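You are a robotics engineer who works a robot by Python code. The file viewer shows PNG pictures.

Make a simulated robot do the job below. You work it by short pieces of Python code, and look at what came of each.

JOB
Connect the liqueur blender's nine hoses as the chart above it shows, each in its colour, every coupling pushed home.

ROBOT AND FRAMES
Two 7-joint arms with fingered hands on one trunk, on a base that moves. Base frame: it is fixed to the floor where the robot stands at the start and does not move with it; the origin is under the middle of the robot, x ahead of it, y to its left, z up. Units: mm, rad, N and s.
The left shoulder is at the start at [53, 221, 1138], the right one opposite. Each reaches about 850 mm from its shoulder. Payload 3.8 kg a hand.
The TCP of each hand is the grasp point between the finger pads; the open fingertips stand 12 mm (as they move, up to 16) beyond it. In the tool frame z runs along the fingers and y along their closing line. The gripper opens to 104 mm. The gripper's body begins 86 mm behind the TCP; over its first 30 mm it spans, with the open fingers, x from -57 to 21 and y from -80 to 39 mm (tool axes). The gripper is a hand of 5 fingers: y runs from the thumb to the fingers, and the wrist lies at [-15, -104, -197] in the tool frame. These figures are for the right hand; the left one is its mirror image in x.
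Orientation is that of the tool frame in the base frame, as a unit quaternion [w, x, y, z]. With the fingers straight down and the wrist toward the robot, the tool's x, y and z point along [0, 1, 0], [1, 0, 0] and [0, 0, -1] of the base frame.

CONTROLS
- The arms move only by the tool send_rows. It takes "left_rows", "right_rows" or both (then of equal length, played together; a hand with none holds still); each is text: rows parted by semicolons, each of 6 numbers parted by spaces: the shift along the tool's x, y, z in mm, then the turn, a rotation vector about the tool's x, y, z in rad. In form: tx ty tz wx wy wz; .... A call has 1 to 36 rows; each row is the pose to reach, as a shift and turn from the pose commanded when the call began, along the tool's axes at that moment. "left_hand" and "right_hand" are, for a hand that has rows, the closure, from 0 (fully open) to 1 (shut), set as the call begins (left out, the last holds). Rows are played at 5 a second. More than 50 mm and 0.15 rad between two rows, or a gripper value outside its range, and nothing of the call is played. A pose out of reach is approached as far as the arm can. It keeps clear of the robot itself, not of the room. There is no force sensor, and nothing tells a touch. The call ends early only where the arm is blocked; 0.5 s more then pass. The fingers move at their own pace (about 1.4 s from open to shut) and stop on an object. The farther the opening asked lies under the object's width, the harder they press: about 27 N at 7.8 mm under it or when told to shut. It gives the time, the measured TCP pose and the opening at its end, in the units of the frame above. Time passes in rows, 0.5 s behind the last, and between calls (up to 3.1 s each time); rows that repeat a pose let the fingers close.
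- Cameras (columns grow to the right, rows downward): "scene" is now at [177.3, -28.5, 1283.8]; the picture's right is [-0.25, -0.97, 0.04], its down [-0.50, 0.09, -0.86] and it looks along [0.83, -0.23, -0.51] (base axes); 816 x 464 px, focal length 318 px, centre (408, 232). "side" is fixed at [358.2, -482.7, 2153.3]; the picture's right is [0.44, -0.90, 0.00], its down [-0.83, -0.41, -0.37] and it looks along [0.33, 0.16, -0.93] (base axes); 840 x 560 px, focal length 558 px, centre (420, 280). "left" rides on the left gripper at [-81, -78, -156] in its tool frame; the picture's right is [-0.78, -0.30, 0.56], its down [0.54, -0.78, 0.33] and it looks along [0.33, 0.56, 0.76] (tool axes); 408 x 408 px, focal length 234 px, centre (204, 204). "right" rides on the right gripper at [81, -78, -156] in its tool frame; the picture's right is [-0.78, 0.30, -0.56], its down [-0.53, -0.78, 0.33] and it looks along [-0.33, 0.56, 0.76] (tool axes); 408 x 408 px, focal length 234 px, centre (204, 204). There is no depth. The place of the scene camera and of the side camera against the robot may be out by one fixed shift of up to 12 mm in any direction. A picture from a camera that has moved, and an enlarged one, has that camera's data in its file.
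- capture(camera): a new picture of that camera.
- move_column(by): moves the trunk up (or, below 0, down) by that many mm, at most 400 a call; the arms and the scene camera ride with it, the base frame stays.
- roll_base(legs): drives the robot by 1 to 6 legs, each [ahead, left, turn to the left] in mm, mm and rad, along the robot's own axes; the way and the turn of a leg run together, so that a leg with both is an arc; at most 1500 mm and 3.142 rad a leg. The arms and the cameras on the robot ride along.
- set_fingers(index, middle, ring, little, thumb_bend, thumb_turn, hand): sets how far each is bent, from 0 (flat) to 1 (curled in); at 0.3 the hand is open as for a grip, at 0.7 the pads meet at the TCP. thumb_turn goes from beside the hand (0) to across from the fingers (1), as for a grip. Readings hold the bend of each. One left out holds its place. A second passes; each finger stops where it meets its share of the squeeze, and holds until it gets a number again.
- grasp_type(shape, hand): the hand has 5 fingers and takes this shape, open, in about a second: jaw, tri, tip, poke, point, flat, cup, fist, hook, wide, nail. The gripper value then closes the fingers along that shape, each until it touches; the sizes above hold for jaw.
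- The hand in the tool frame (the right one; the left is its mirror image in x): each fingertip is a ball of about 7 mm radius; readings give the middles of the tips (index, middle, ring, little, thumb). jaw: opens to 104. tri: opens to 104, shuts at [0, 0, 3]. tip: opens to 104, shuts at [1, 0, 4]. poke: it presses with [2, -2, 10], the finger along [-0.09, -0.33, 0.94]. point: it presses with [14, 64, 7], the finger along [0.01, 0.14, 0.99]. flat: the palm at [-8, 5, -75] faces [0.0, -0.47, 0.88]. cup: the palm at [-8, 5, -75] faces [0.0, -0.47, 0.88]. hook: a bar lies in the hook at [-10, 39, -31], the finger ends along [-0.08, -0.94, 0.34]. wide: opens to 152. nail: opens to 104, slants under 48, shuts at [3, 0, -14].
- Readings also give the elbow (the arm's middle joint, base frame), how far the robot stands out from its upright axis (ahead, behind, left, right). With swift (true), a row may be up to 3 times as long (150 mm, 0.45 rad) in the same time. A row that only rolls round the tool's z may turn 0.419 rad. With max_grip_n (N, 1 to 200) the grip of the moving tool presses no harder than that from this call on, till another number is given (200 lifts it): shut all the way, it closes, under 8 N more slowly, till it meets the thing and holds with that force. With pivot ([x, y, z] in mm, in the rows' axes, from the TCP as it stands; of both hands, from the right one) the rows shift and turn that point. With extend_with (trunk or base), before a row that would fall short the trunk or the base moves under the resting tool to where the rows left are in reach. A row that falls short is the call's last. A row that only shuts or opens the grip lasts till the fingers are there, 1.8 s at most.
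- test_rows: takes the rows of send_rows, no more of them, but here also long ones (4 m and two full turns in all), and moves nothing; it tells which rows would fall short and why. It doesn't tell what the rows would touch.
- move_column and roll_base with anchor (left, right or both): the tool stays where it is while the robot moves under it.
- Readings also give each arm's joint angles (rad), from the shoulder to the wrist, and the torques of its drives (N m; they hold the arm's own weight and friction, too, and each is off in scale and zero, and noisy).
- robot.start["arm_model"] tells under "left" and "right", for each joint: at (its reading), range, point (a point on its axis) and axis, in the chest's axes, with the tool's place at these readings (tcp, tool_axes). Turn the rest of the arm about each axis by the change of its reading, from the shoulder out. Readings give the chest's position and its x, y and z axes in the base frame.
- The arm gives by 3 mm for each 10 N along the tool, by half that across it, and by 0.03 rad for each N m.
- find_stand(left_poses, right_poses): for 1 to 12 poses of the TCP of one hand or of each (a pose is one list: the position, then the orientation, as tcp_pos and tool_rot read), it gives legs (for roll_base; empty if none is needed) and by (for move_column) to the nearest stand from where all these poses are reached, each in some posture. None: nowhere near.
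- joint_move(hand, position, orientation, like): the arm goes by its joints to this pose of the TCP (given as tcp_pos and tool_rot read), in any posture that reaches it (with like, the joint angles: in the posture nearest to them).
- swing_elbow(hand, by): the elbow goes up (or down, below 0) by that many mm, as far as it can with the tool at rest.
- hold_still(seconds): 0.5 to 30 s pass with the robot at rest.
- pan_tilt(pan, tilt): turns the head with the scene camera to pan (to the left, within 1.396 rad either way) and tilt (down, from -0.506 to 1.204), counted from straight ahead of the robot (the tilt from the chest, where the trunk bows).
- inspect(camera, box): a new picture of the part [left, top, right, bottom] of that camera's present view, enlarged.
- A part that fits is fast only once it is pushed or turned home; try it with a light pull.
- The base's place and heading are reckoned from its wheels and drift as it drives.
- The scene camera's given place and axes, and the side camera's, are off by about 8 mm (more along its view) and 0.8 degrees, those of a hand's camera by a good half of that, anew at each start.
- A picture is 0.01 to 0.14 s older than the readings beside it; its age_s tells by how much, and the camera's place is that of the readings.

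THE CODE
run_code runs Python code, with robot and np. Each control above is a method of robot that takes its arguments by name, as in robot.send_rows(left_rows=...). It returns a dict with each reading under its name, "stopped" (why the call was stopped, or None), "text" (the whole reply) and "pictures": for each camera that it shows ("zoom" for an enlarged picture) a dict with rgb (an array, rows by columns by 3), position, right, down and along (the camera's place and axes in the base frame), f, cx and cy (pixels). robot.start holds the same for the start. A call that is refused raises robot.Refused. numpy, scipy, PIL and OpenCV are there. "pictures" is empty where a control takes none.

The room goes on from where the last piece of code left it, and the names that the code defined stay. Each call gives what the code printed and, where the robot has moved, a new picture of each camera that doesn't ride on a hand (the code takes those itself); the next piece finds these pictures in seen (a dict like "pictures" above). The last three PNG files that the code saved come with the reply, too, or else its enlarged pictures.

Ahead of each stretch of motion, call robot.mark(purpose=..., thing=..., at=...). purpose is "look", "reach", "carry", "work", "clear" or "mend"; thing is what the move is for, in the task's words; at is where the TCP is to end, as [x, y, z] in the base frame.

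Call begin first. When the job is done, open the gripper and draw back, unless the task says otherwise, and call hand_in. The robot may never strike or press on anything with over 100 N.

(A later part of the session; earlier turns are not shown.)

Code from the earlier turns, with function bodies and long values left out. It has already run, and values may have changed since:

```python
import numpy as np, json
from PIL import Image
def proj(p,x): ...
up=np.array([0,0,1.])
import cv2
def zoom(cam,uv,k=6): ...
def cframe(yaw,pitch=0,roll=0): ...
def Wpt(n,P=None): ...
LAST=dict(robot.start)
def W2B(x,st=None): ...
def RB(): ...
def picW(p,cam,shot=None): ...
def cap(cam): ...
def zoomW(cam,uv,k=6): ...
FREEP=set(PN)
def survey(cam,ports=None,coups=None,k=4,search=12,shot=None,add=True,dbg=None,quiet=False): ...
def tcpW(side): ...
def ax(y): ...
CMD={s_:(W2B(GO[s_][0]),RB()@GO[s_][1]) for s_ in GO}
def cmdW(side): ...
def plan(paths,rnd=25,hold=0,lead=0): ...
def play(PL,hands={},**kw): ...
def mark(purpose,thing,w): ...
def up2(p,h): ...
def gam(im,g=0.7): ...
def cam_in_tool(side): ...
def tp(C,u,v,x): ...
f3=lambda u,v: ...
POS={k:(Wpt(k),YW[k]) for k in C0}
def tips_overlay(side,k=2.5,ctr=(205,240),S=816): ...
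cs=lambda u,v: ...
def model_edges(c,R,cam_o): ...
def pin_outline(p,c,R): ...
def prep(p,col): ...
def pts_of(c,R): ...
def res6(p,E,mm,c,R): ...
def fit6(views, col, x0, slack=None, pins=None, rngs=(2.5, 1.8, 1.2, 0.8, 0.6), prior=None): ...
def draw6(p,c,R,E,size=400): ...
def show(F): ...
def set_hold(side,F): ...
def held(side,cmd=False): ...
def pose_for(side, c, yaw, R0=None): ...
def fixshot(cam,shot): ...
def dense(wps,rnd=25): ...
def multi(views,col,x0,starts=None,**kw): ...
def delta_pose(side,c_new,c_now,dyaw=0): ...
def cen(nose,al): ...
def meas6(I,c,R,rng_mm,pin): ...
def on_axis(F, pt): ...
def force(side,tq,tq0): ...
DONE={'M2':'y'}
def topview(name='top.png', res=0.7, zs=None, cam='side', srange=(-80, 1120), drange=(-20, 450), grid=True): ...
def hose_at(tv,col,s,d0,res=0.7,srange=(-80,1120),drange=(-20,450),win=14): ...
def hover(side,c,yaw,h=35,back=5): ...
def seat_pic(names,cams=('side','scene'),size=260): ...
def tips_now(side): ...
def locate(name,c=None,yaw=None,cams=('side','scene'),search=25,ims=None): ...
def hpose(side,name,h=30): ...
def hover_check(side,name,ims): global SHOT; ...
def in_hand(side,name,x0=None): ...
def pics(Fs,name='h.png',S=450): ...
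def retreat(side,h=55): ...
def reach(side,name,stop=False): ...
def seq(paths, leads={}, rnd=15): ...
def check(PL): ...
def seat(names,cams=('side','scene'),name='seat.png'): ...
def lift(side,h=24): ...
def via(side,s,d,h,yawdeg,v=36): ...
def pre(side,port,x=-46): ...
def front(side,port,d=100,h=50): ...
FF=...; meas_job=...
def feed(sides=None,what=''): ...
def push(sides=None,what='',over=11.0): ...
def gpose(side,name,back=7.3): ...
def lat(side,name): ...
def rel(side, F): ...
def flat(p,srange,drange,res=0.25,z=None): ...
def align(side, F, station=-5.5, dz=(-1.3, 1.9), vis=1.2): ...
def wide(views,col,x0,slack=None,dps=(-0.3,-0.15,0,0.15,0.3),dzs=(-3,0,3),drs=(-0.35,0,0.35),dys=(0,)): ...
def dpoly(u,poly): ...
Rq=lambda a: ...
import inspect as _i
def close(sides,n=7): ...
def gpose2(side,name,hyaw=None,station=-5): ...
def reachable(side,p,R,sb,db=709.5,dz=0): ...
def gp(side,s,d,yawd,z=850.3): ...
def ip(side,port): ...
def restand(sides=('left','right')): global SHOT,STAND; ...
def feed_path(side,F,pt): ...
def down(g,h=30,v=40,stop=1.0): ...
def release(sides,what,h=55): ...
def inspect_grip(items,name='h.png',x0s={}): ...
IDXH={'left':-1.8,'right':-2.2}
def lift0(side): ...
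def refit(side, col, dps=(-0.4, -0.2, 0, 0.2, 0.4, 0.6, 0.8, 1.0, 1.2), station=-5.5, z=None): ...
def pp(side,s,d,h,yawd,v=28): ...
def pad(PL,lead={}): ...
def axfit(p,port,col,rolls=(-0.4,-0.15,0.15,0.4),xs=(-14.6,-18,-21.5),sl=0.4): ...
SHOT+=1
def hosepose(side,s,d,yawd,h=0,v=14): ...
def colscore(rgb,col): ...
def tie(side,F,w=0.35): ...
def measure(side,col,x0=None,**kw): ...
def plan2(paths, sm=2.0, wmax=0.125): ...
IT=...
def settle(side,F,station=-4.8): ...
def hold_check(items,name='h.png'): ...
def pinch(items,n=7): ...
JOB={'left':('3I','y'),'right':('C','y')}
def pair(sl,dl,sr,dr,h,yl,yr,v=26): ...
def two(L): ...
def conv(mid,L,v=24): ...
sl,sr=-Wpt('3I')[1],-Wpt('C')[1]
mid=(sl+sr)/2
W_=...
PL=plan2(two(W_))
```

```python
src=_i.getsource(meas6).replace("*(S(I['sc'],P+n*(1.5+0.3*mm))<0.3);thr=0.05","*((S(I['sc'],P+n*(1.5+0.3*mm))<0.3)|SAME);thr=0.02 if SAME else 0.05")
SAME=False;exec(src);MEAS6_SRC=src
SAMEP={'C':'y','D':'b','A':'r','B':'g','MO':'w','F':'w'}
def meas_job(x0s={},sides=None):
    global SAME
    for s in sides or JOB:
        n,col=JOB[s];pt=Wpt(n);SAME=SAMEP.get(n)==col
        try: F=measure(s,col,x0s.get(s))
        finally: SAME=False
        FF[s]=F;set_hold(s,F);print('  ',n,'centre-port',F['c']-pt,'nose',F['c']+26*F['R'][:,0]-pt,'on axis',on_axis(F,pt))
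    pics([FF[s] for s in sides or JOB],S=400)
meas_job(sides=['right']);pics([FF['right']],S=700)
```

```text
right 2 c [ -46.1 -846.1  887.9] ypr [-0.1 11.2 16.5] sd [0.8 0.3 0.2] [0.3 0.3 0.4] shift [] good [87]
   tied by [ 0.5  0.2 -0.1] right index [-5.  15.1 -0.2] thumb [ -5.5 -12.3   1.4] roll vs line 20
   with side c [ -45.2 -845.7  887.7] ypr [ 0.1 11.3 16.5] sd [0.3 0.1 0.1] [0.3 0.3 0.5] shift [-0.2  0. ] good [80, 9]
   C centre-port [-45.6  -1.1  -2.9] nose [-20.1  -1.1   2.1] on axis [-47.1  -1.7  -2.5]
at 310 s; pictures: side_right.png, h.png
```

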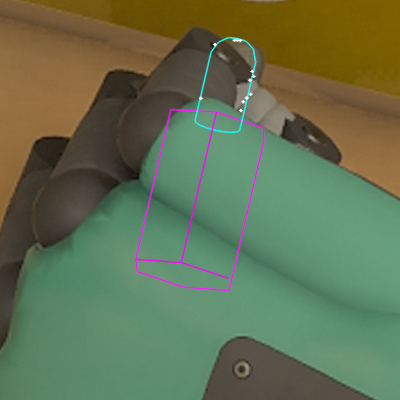

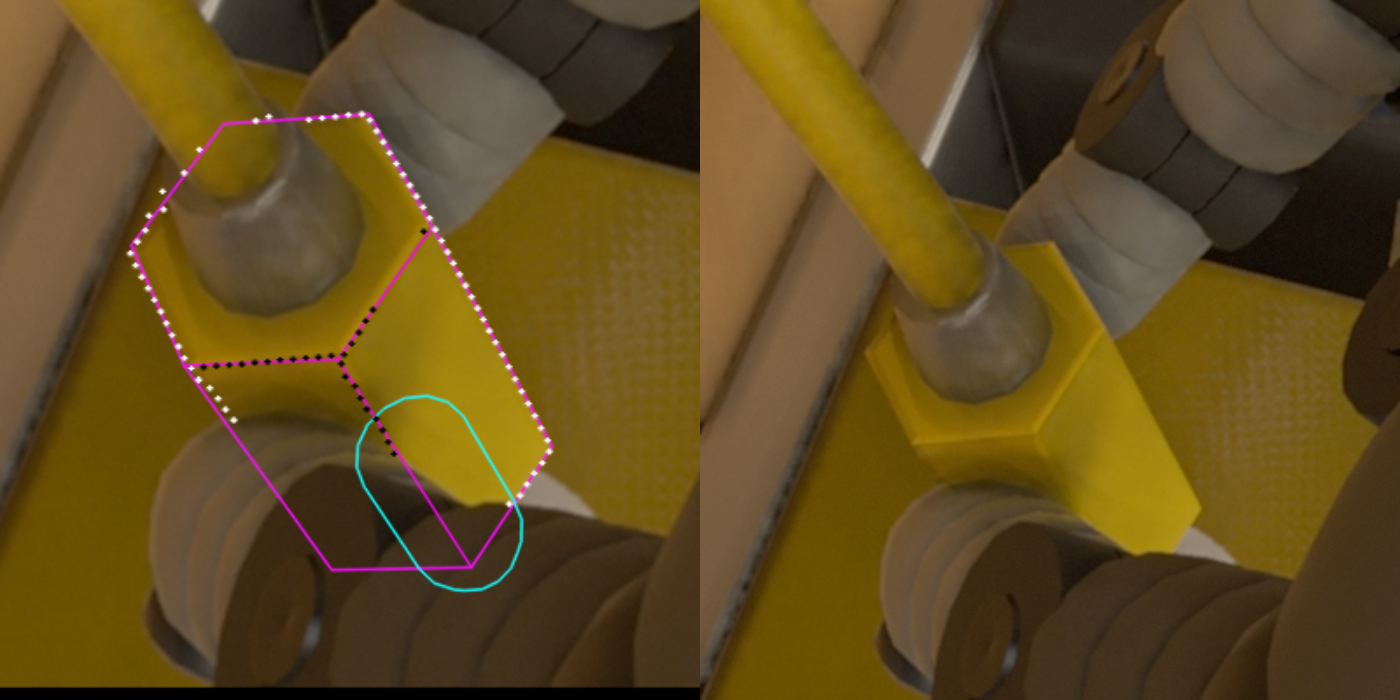

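```python
feed(what='yellow hose couplings into PUMPE 3 IN and C')
```

```text
rows 7 clock 311.6
left W [ -31.3 -620.8  892.8] err [-0.5  0.6  1.2] mrad [ 2.7 -0.  -3.4] w 14.5 q [1.83, 0.38, -2.38, 1.29, 1.17, 0.06, -0.3] elb [-395. -374. 1229.]
right W [ -30.2 -841.7  892.8] err [-1.5  1.1 -0.9] mrad [ 1.1  1.2 -1.5] w 12.1 q [1.85, 0.56, -2.42, 1.29, 0.54, 0.22, 0.21] elb [ -419. -1047.  1226.]
left [-0.8, 11.2, 3.3] [-0.4, -15.8, 3.3]
right [0.5, 11.8, 4.0] [2.3, -16.2, 2.8]
left 3 c [ -27.1 -619.8  891. ] ypr [ -3.3  -0.1 -18.5] sd [0.6 0.3 0.1] [0.4 0.2 0.6] shift [] good [77]
   tied by [-1.1  0.4  0.3] left index [ -0.2 -12.5  -1.8] thumb [-2.3 14.4 -0.3] roll vs line -22
   3I centre-port [-28.1   2.4   0.6] nose [-2.2  0.9  0.6] on axis [-23.5   0.5  -0.7]
right 3 c [ -26.3 -845.6  890.6] ypr [ 1.1  0.4 18.2] sd [0.6 0.3 0.2] [0.4 0.2 0.6] shift [] good [82]
   tied by [ 0.5  0.2 -0.1] right index [-1.4 15.3 -1.2] thumb [ -4.2 -12.6  -0.5] roll vs line 20
   C centre-port [-25.8  -0.5  -0.3] nose [ 0.2 -0.  -0.1] on axis [-25.3  -0.3  -0.4]
at 312 s; pictures: scene, side, h.png
```

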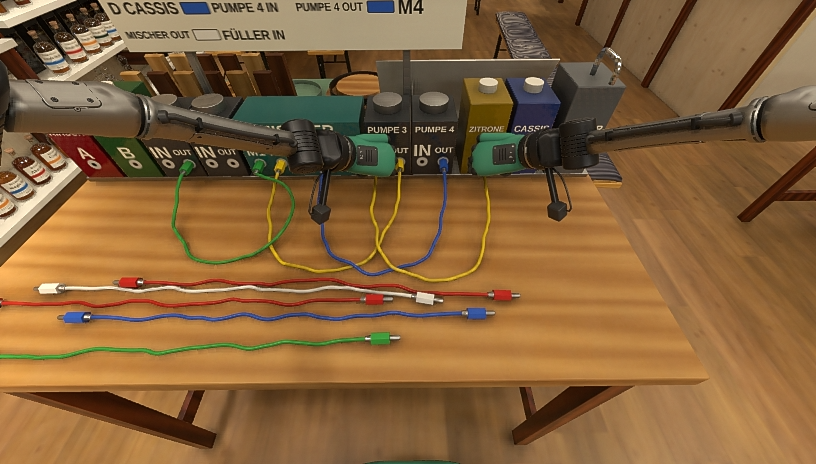

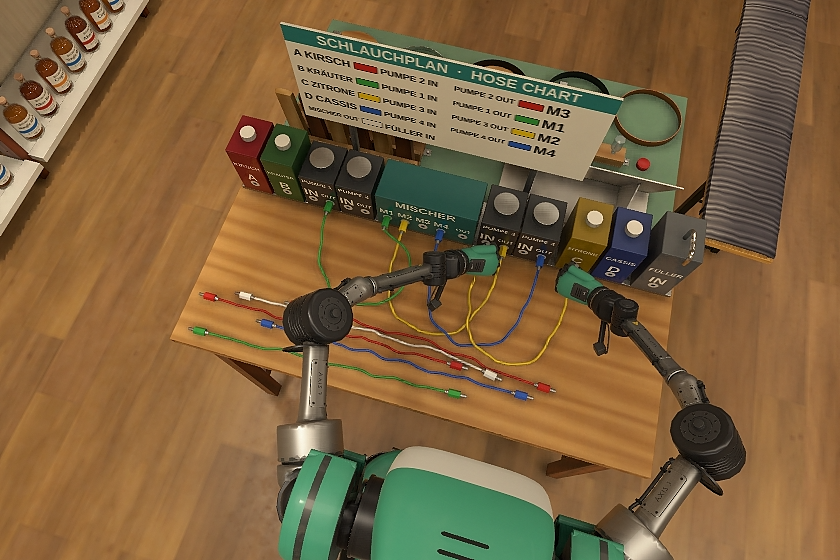

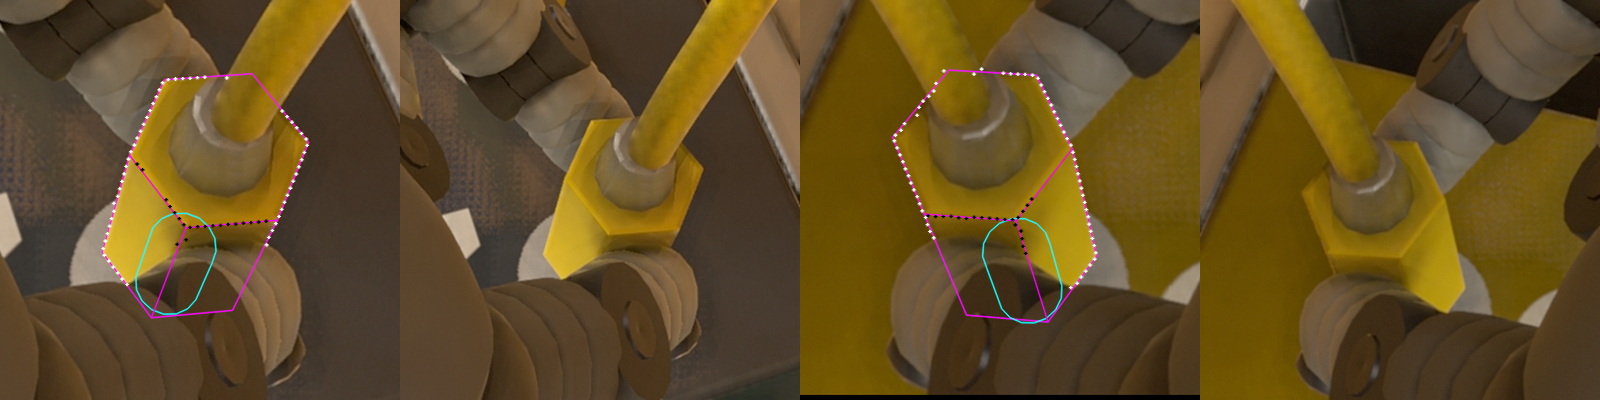

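```python
F=FF['left'];F['c']=F['c']+[1.3,-0.5,-0.3]
push(what='yellow hose couplings home in PUMPE 3 IN and C')
def axcheck():
    global SAME
    for s,(n,col) in JOB.items():
        SAME=SAMEP.get(n)==col
        try: axfit(FF[s]['z'],n,col,sl=0.15,rolls=(FF[s]['x'][5],))
        finally: SAME=False
axcheck()
def both_top(sr=(-60,1000),dr=(160,440),res=0.7):
    a=topview(res=res,srange=sr,drange=dr);b=topview(res=res,srange=sr,drange=dr,cam='scene');Image.fromarray(np.vstack([a,b])).save('top.png')
both_top()
```

```text
rows 7 clock 313.5
left W [ -17.5 -625.   894.6] err [-9.4 -2.1  3.3] mrad [ 1.8  2.7 -6.1] w 11.7 q [1.84, 0.26, -2.5, 1.16, 1.03, 0.16, -0.03] elb [-386. -404. 1232.]
right W [ -18.4 -840.8  894.8] err [-10.4   1.7   0.8] mrad [1.4 3.1 3. ] w 9.6 q [1.8, 0.51, -2.4, 1.17, 0.44, 0.28, 0.33] elb [ -410. -1033.  1221.]
left force [14.8 -1.4 -3.9] [-0.7, 9.2, 2.9] [-4.3, -13.9, 2.0]
right force [13.1 -0.1 -0.8] [0.8, 9.7, 4.7] [4.3, -15.0, 3.2]
rows 2 clock 314.4
left W [ -19.  -624.7  892.7] err [ 0.  -1.8  1.4] mrad [ 0.7 -1.7 -4.3] w 11.6 q [1.82, 0.32, -2.43, 1.21, 1.03, 0.11, -0.1] elb [-389. -388. 1229.]
right W [ -19.7 -841.4  893.8] err [ 0.2  1.1 -0.2] mrad [-0.6  3.1 -2.3] w 9.1 q [1.81, 0.55, -2.39, 1.22, 0.44, 0.24, 0.3] elb [ -416. -1041.  1221.]
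left 3 c [ -16.2 -621.6  890.6] ypr [  1.7   1.7 -27.8] sd [0.7 0.4 0.3] [0.8 0.5 0.6] shift [] good [71]
   tied by [ 0.5 -0.2 -0.1] left index [ -1.7 -11.9  -0.6] thumb [-3.3 11.7 -1.3] roll vs line -26
   3I centre-port [-15.7  -0.1  -0.2] nose [10.2  0.7  0.6] on axis [-16.1   0.1  -0.1]
right 2 c [ -15.2 -845.5  891.2] ypr [ 1.1 -0.5 22. ] sd [0.6 0.3 0.2] [0.6 0.3 0.6] shift [] good [71]
   tied by [ 0.4  0.2 -0.1] right index [-1.7 13.5 -1.5] thumb [ -3.5 -10.9   0.9] roll vs line 27
   C centre-port [-14.7  -0.5   0.4] nose [11.3 -0.   0.2] on axis [-13.4   0.    0. ]
3I x [-16.3   0.   -0.1] sd 0.312323272503958 [71] roll -28
C x [-14.   -0.    0.1] sd 0.34110682824059674 [74] roll 22
at 314 s; pictures: scene, side, h.png, top.png
```

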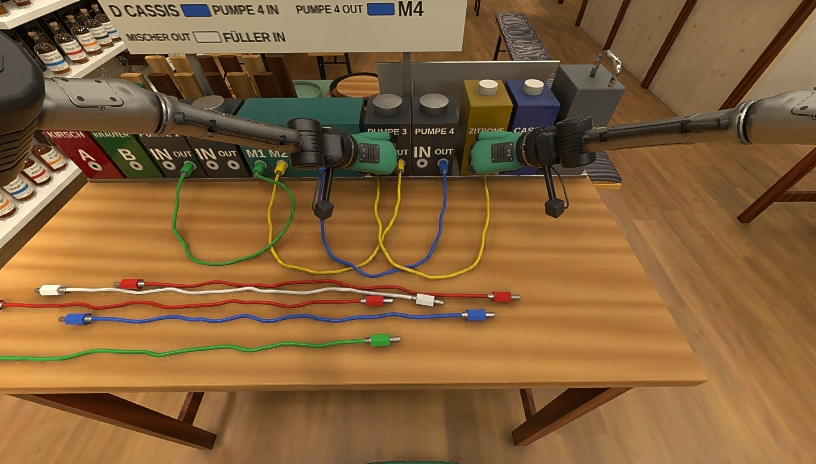

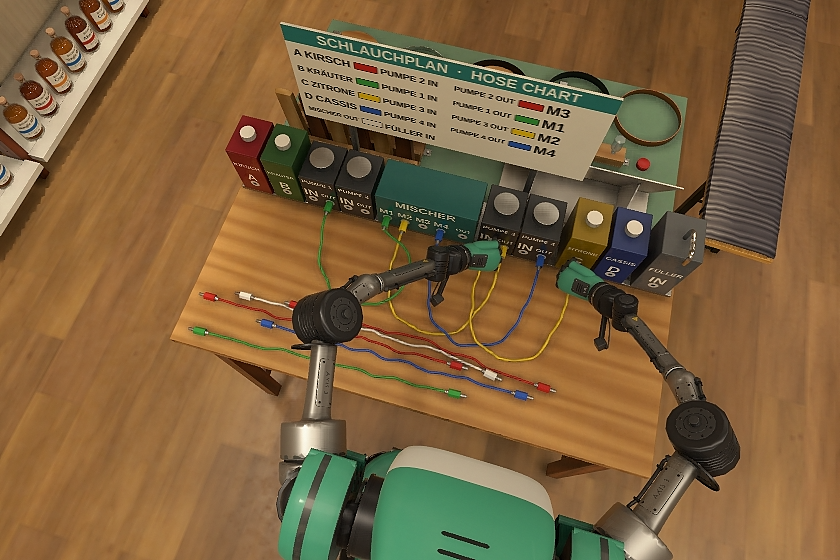

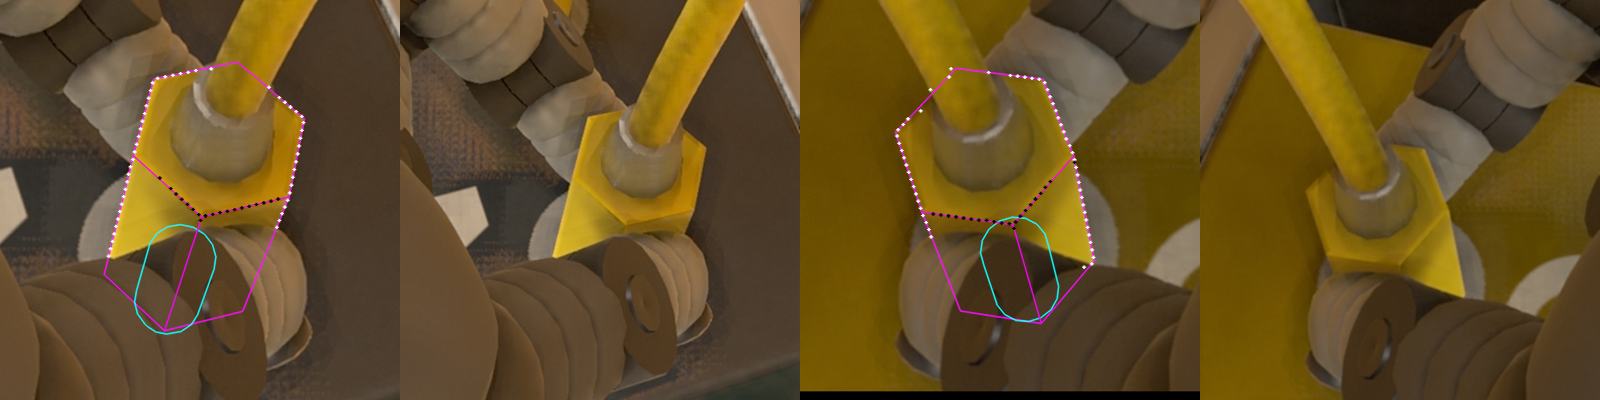

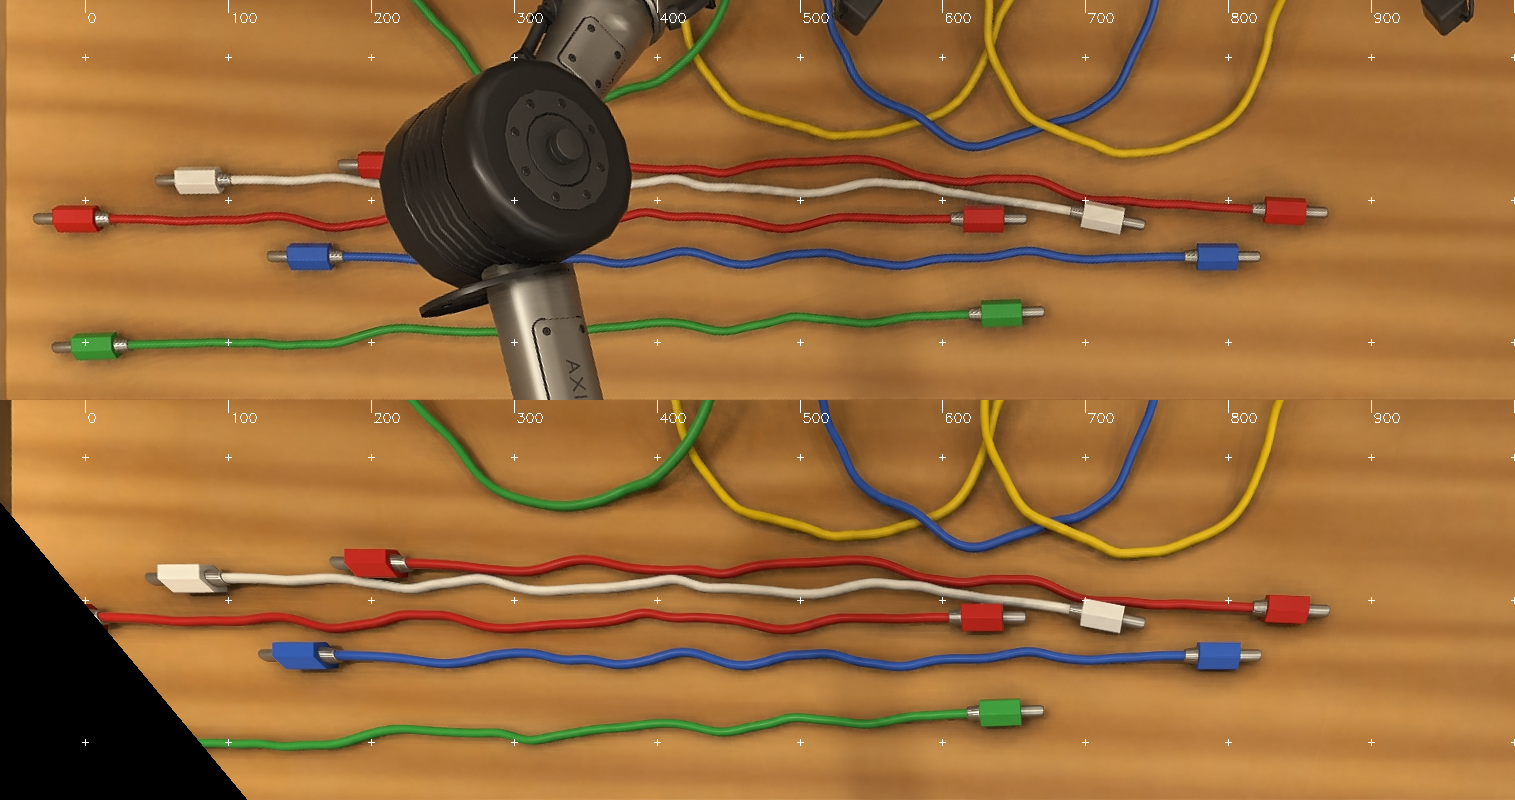

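```python
def cross(cam,port,col,roll):
    global SHOT
    SHOT+=1;g_=survey(cam,coups=[],search=5,quiet=True)
    if g_: fixshot(cam,SHOT)
    zl=picW(zoom(cam,proj(cap(cam),Wpt(port)+[-15,0,0]),6),cam,SHOT);Fb=axfit(zl,port,col,rolls=(roll,),sl=0.6)
    return np.hstack([cv2.resize(Fb['ims'][0],(450,450)),gam(up2(zl,450))])
Image.fromarray(cross('right','3I','y',-0.48)).save('h.png')
```

```text
3I x [-13.8  -0.1  -1. ] sd 0.3441304533822695 [35] roll -32
at 314 s; pictures: h.png
```

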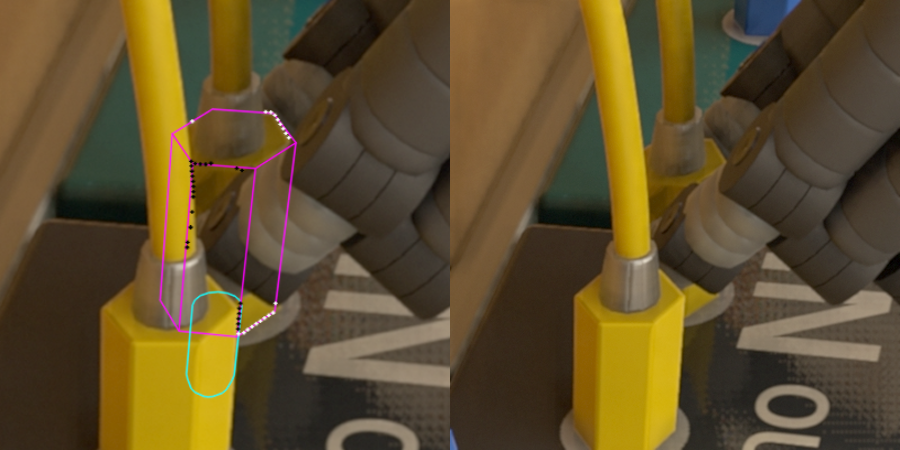

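```python
for n in('3I','C'): DONE[n]='y';FREEP.discard(n)
ims=[];locate('b2L',ims=ims);locate('b2R',ims=ims)
def patch(name,cam='side',w=70,h=55):
    c=POS[name][0];z1=zoomW(cam,proj(cap(cam),c),6);s0=int(-c[1]);d0=int(-c[0]);return flat(z1,(s0-w,s0+w),(d0-h,d0+h),0.25)
Image.fromarray(np.hstack([patch('b2L'),patch('b2R')])).save('h.png')
def sweep(side,name,by,open_=28,h=8,station=-5):
    # by>0: the index slides the coupling toward the thumb's side; by<0: the thumb slides it toward the index's side
    c,yaw=POS[name];n=lat(side,name)*-np.sign(by);hw=open_/2+7;P=lambda off,hh,v:(lambda q:pp(side,-q[1],-q[0],hh,np.degrees(yaw),v))(c+station*ax(yaw)+n*off)
    POS[name]=(c+n*abs(by),yaw);g=gpose2(side,name,station=station)
    return [P(hw-16.5,32,40),P(hw-16.5,h,10),P(hw-13.5+abs(by),h,6),P(abs(by),h-1,6),(g[0]+up*1,g[1],6)]
POS0=dict(POS);wl=sweep('left','b2L',10);gR=gpose2('right','b2R');print([w[0] for w in wl])
wl=[pp('left',420,200,85,45,45)]+wl;wr=[pp('right',825,230,75,-60,45)]+down(gR)
check(seq({'left':retreat('left')+wl,'right':retreat('right')+wr},rnd=4))
```

```text
b2L side [-340.2 -159.1  848.9] 89.9 [209]
b2L scene [-340.6 -158.6  848.9] 89.9 [164]
b2R side [-340.3 -790.9  848.9] -90.2 [178]
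b2R scene [-340.9 -790.7  848.9] -90.5 [118]
[array([-344.1, -166.4,  883. ]), array([-344.1, -166.4,  859. ]), array([-357.1, -166.4,  859. ]), array([-349.6, -166.4,  858. ]), array([-349.6, -166.4,  851.3])]
24 rows: every row is in reach
at 314 s; pictures: scene, side, h.png
```

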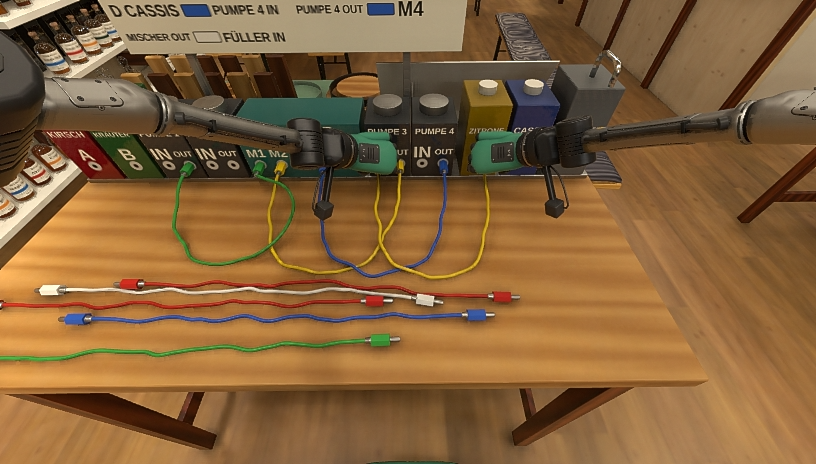

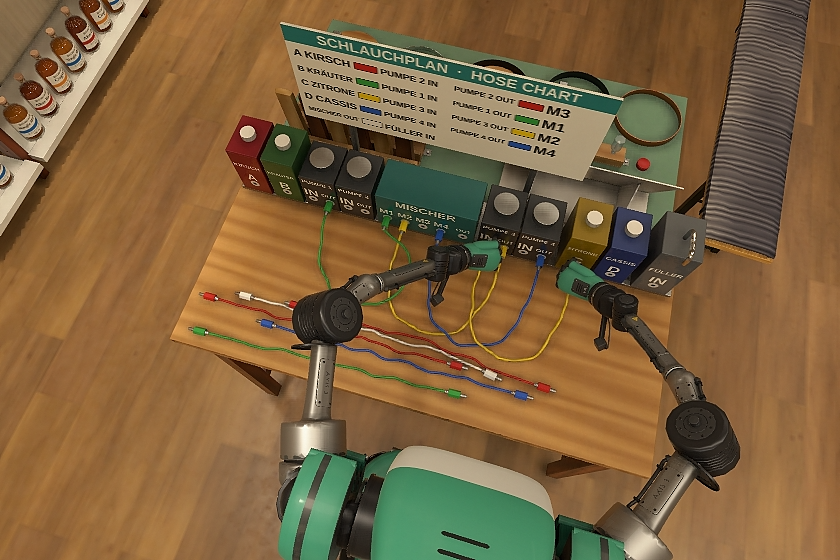

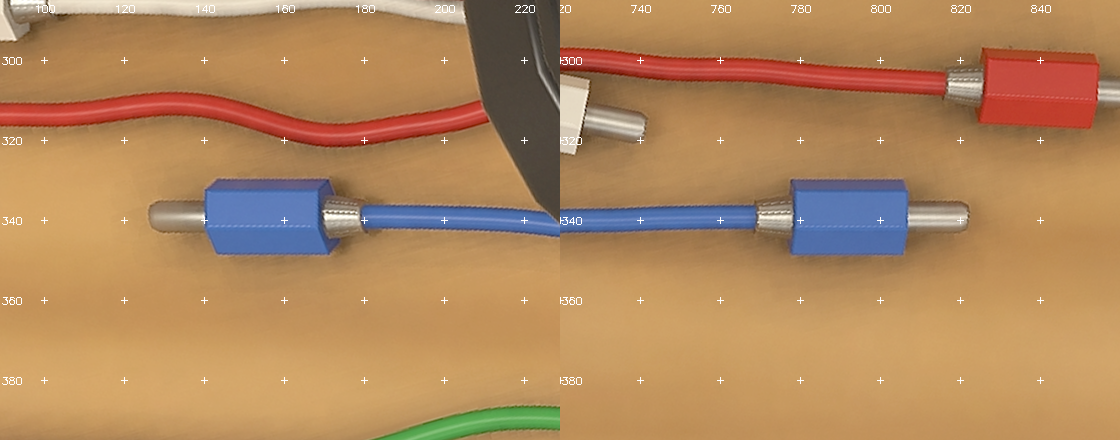

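```python
OPEN=1-28/104
release(['left','right'],'yellow hose couplings')
def join(paths,rnds):
    PL={s:plan({s:w},rnds.get(s,15))[s] for s,w in paths.items()};n=max(len(L) for L in PL.values());return {s:[cmdW(s)]*(n-len(L))+L for s,L in PL.items()}
def approach(side,far,near):
    # a rounded far part, then the exact near part
    A=plan({side:far+near[:1]},40)[side];keep=CMD[side];CMD[side]=(W2B(A[-1][0]),RB()@A[-1][1])
    try: B=plan({side:near[1:]},3)[side]
    finally: CMD[side]=keep
    return A+B
PL=pad({'left':approach('left',wl[:1],wl[1:]),'right':plan({'right':wr},15)['right']})
mark('reach','blue hose couplings',wl[-1][0]);play(PL)
IT={'left':'b2L','right':'b2R'};inspect_grip(IT)
```

```text
rows 8 clock 317.3
left W [ -84.  -607.1  945.9] err [ 0.   0.7 -0.4] mrad [-0.5 -1.  -4.1] w 28.9 q [1.69, 0.69, -1.92, 1.69, 0.66, -0.48, -0.0] elb [-431. -299. 1200.]
right W [ -85.7 -858.4  949.4] err [-0.8 -0.9  0.4] mrad [ 2.3  5.3 -0.6] w 26.2 q [2.06, 0.78, -2.42, 1.72, 0.46, -0.15, 0.35] elb [ -460. -1098.  1270.]
rows 22 clock 322.2
left W [-350.2 -165.7  852.7] err [-0.6  0.7  1.4] mrad [-1.5 -1.9 -1.7] w 28.8 q [1.33, 1.68, -1.96, 2.17, 0.03, -1.14, 0.91] elb [-679. -169. 1196.]
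right W [-342.2 -783.5  852.1] err [-2.5  0.   1.1] mrad [-0.6  4.1  5.1] w 29.0 q [1.54, 0.19, -2.09, 1.93, 0.8, -1.98, 1.55] elb [-384. -934. 1156.]
c [-344.7 -158.4  848.2] ypr [91.4  0.  -0.8] sd [0.2 0.5 0.1] [0.2 0.2 0.5] shift [] good [98]
   in tool [1.8 5.7 8.3]
left index [ -5.2 -15.7   0.7] thumb [-4.8 27.2  2.3] roll vs line -3
c [-343.4 -790.3  849.4] ypr [-89.7  -0.    0.7] sd [0.2 0.5 0.1] [0.2 0.2 0.5] shift [] good [102]
   in tool [-2.6 -1.1  6.9]
right index [-3.8 21.2 -0.8] thumb [ -4.  -20.9   1.8] roll vs line 4
at 322 s; pictures: scene, side, h.png
```

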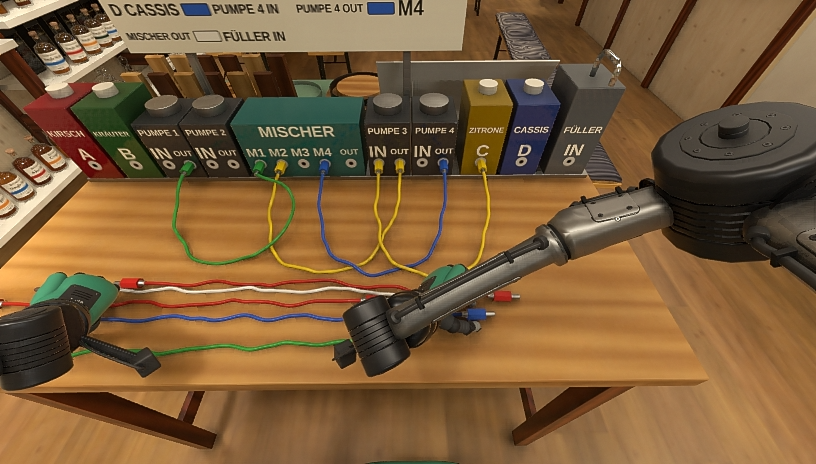

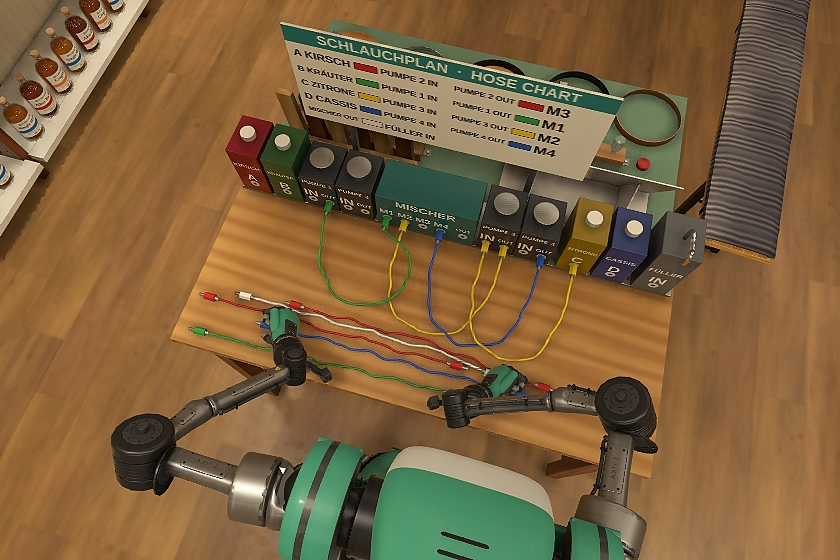

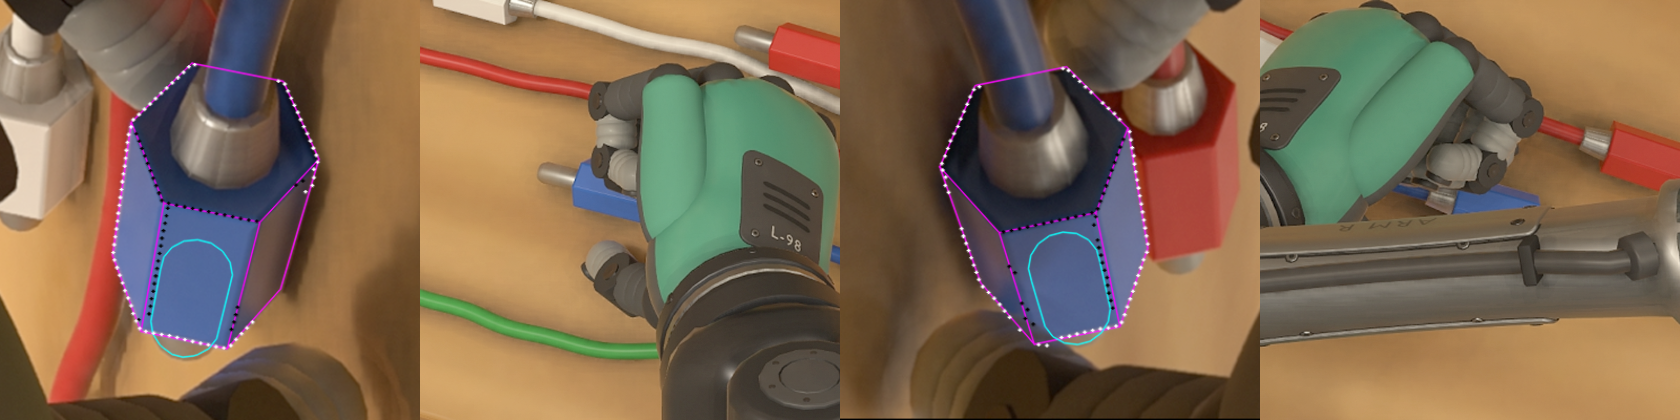

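```python
pinch(IT)
```

```text
left trim [ 4.   0.2 -2.5]
right trim [-0.1  0.4 -1.4]
rows 7 clock 324.1
left W [-345.4 -167.4  851.6] err [ 0.2 -1.2  2.8] mrad [ 1.3 -6.5  1. ] w 13.8 q [1.33, 1.66, -1.96, 2.16, 0.03, -1.13, 0.92] elb [-678. -168. 1191.]
right W [-339.8 -783.2  851.9] err [ 0.  -0.1  2.3] mrad [-2.8 -0.1  5.7] w 15.6 q [1.53, 0.18, -2.09, 1.92, 0.79, -1.98, 1.55] elb [-388. -936. 1151.]
left [-0.2, 13.8, 4.2] [-0.4, -16.2, 3.2]
right [-0.1, 15.8, 4.2] [-0.5, -13.3, 2.7]
c [-345.5 -157.1  849.1] ypr [91.5  0.4 -6.2] sd [0.4 0.7 0.2] [0.5 0.2 0.7] shift [] good [72]
left index [ -7.7 -13.6  -1. ] thumb [-7.7 16.4  0.7] roll vs line -9
c [-338.2 -790.7  849.3] ypr [-89.5   0.1   5.3] sd [0.4 0.9 0.2] [0.5 0.2 0.7] shift [] good [63]
right index [-4.2 14.1 -0.8] thumb [ -5.3 -14.9   1.7] roll vs line 10
at 324 s; pictures: scene, side, h.png
```

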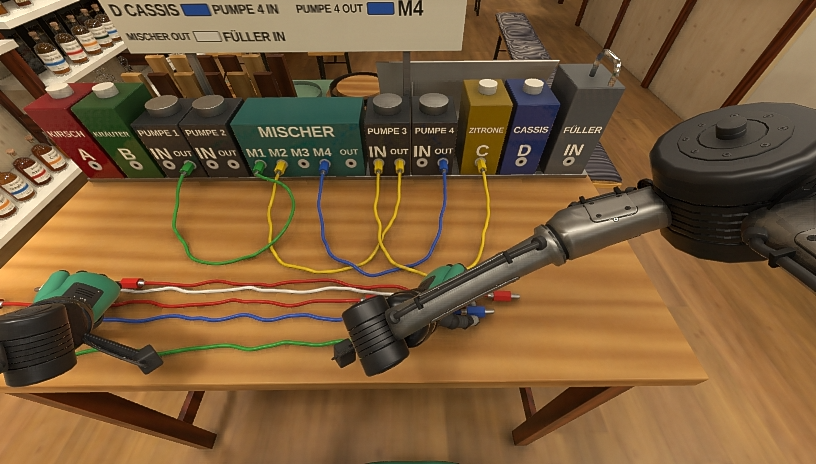

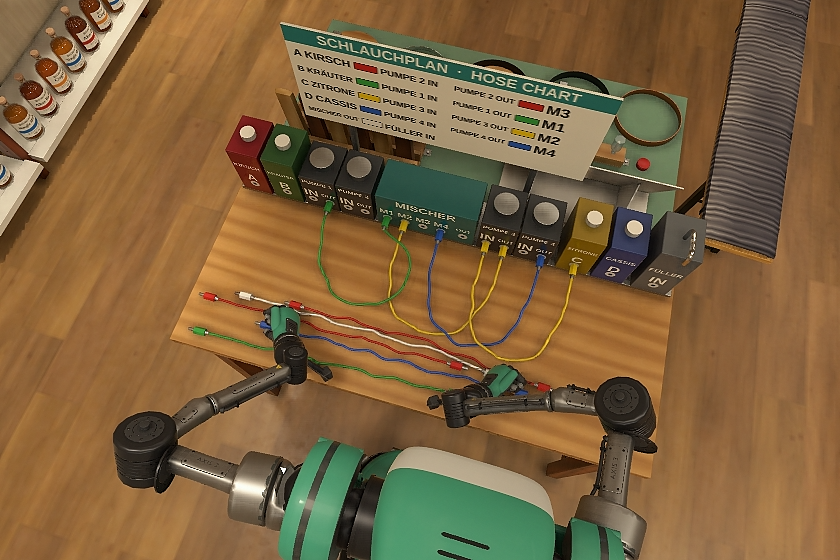

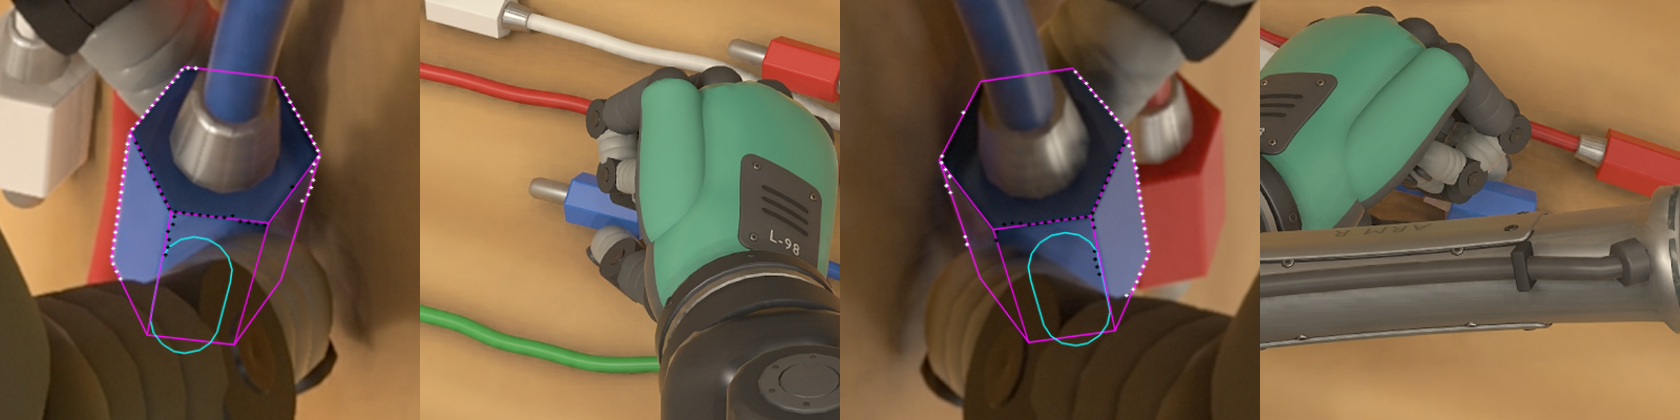

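```python
JOB={'left':('4I','b'),'right':('D','b')}
W_=[(lift0('left'),lift0('right')),pair(161,344,787,337,38,88,-84,16),pair(172,332,796,324,72,82,-76,22)]
PL=plan2(two(W_))
if check(PL):
    mark('carry','blue hose',pre('left','4I')[0]);play(PL);hold_check(IT)
```

```text
span 626; span 624; 6 rows: every row is in reach
rows 6 clock 325.8
left W [-333.3 -182.3  923. ] err [ 0.3 -0.2 -0.4] mrad [-1.2 -2.4 -0.5] w 11.6 q [1.49, 1.86, -1.89, 2.32, 0.18, -1.02, 0.57] elb [-729. -179. 1207.]
right W [-328.9 -789.9  923. ] err [-1.7 -0.8 -0.5] mrad [-0.5  2.2  2.8] w 14.2 q [1.85, 0.26, -2.14, 2.19, 0.86, -1.85, 1.45] elb [-389. -952. 1243.]
c [-333.8 -172.5  919.8] ypr [82.1  4.7 -8.5] sd [0.4 0.6 0.2] [0.5 0.3 0.6] shift [] good [72]
left index [ -7.3 -15.4  -1.6] thumb [-6.7 14.   1.9] roll vs line -15
c [-325.4 -797.4  921.1] ypr [-78.5  10.   14.7] sd [0.4 0.5 0.2] [0.4 0.3 0.5] shift [] good [84]
right index [-6.8 13.3 -1.4] thumb [ -6.1 -14.7   0.3] roll vs line 18
at 326 s; pictures: scene, side, h.png
```

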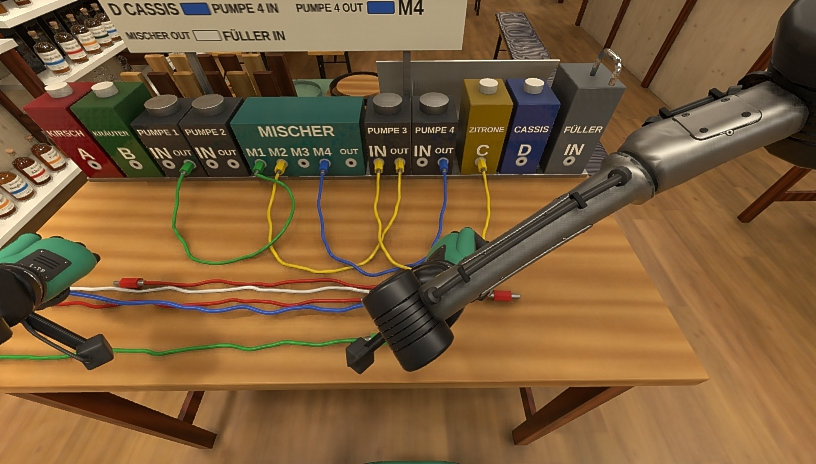

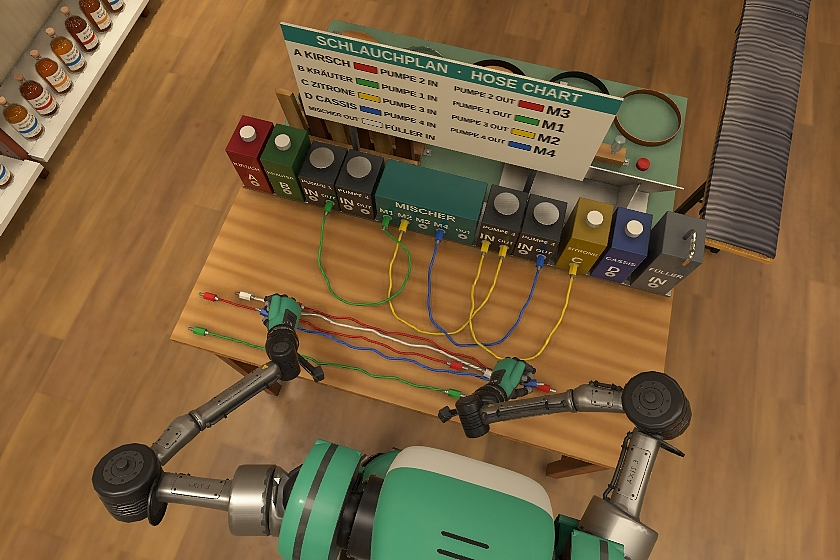

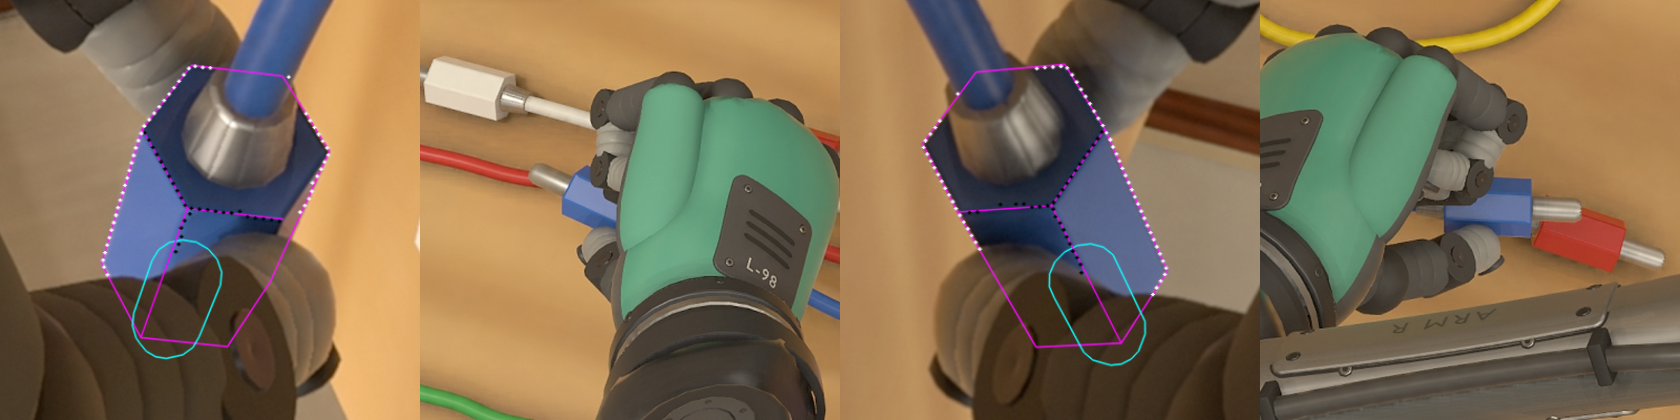

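```python
sl,sr=-Wpt('4I')[1],-Wpt('D')[1];mid=(sl+sr)/2
W_=[pair(300,255,924,252,90,78,-76,34),pair(mid-312,160,mid+312,160,84,74,-74,34)]+conv(mid,[(278,124,64,62),(228,94,59,45),(165,74,55,23),(mid-sl,62,46,2)])+[(pre('left','4I'),pre('right','D'))]
PL=plan2(two(W_))
def arrive(PL,what):
    if check(PL):
        mark('carry',what,PL[list(PL)[0]][-1][0]);play(PL)
        for s in JOB: print(s,LAST[s+'_fingertips'][0],LAST[s+'_fingertips'][4])
        meas_job()
arrive(PL,'blue hose')
```

```text
span 624; span 624; span 556; span 456; span 330; span 218; 24 rows: every row is in reach
rows 24 clock 331.6
left W [ -55.5 -718.9  894.5] err [ 0.1 -0.1  1.6] mrad [-0.9  2.   1.3] w 11.0 q [1.71, 0.28, -2.16, 1.28, 0.9, -0.12, -0.14] elb [-384. -407. 1202.]
right W [ -56.6 -936.   891. ] err [-2.5  0.9 -0.6] mrad [ 3.5  4.1 -1. ] w 15.4 q [1.85, 0.79, -2.42, 1.29, 0.31, 0.41, 0.26] elb [ -453. -1099.  1223.]
left [-1.6, 13.7, 5.4] [-0.3, -15.8, 3.4]
right [0.1, 16.4, 4.2] [0.1, -11.2, 2.5]
left 1 c [ -45.7 -717.3  892.3] ypr [  1.3  10.5 -12.1] sd [0.7 0.4 0.2] [0.5 0.4 0.7] shift [] good [64]
   tied by [ 0.4 -0.2 -0.1] left index [ -8.5 -14.8  -1.6] thumb [-6.9 14.6  1.7] roll vs line -19
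   with side c [ -44.8 -717.7  892.1] ypr [  1.6  10.9 -12.3] sd [0.3 0.2 0.1] [0.3 0.4 0.7] shift [ 0.2 -0. ] good [67, 56]
   4I centre-port [-44.8  -0.7   1.4] nose [-19.2  -0.    6.3] on axis [-44.6  -0.8   1.4]
right 1 c [ -46.6 -934.4  887.3] ypr [ 0.1 14.9 19.8] sd [0.9 0.4 0.2] [0.3 0.3 0.5] shift [] good [74]
   tied by [ 0.  0. -0.] right index [-7.3 14.8  2.1] thumb [ -6.9 -12.8   4.4] roll vs line 24
   with side c [ -48.5 -935.5  887.9] ypr [-0.8 15.4 19.9] sd [0.3 0.2 0.1] [0.4 0.4 0.5] shift [ 0.2 -0. ] good [65, 14]
   D centre-port [-46.6   0.5  -3.5] nose [-21.5   0.5   3.2] on axis [-50.6  -1.4  -2.4]
at 332 s; pictures: scene, side, side_left.png, side_right.png, h.png
```

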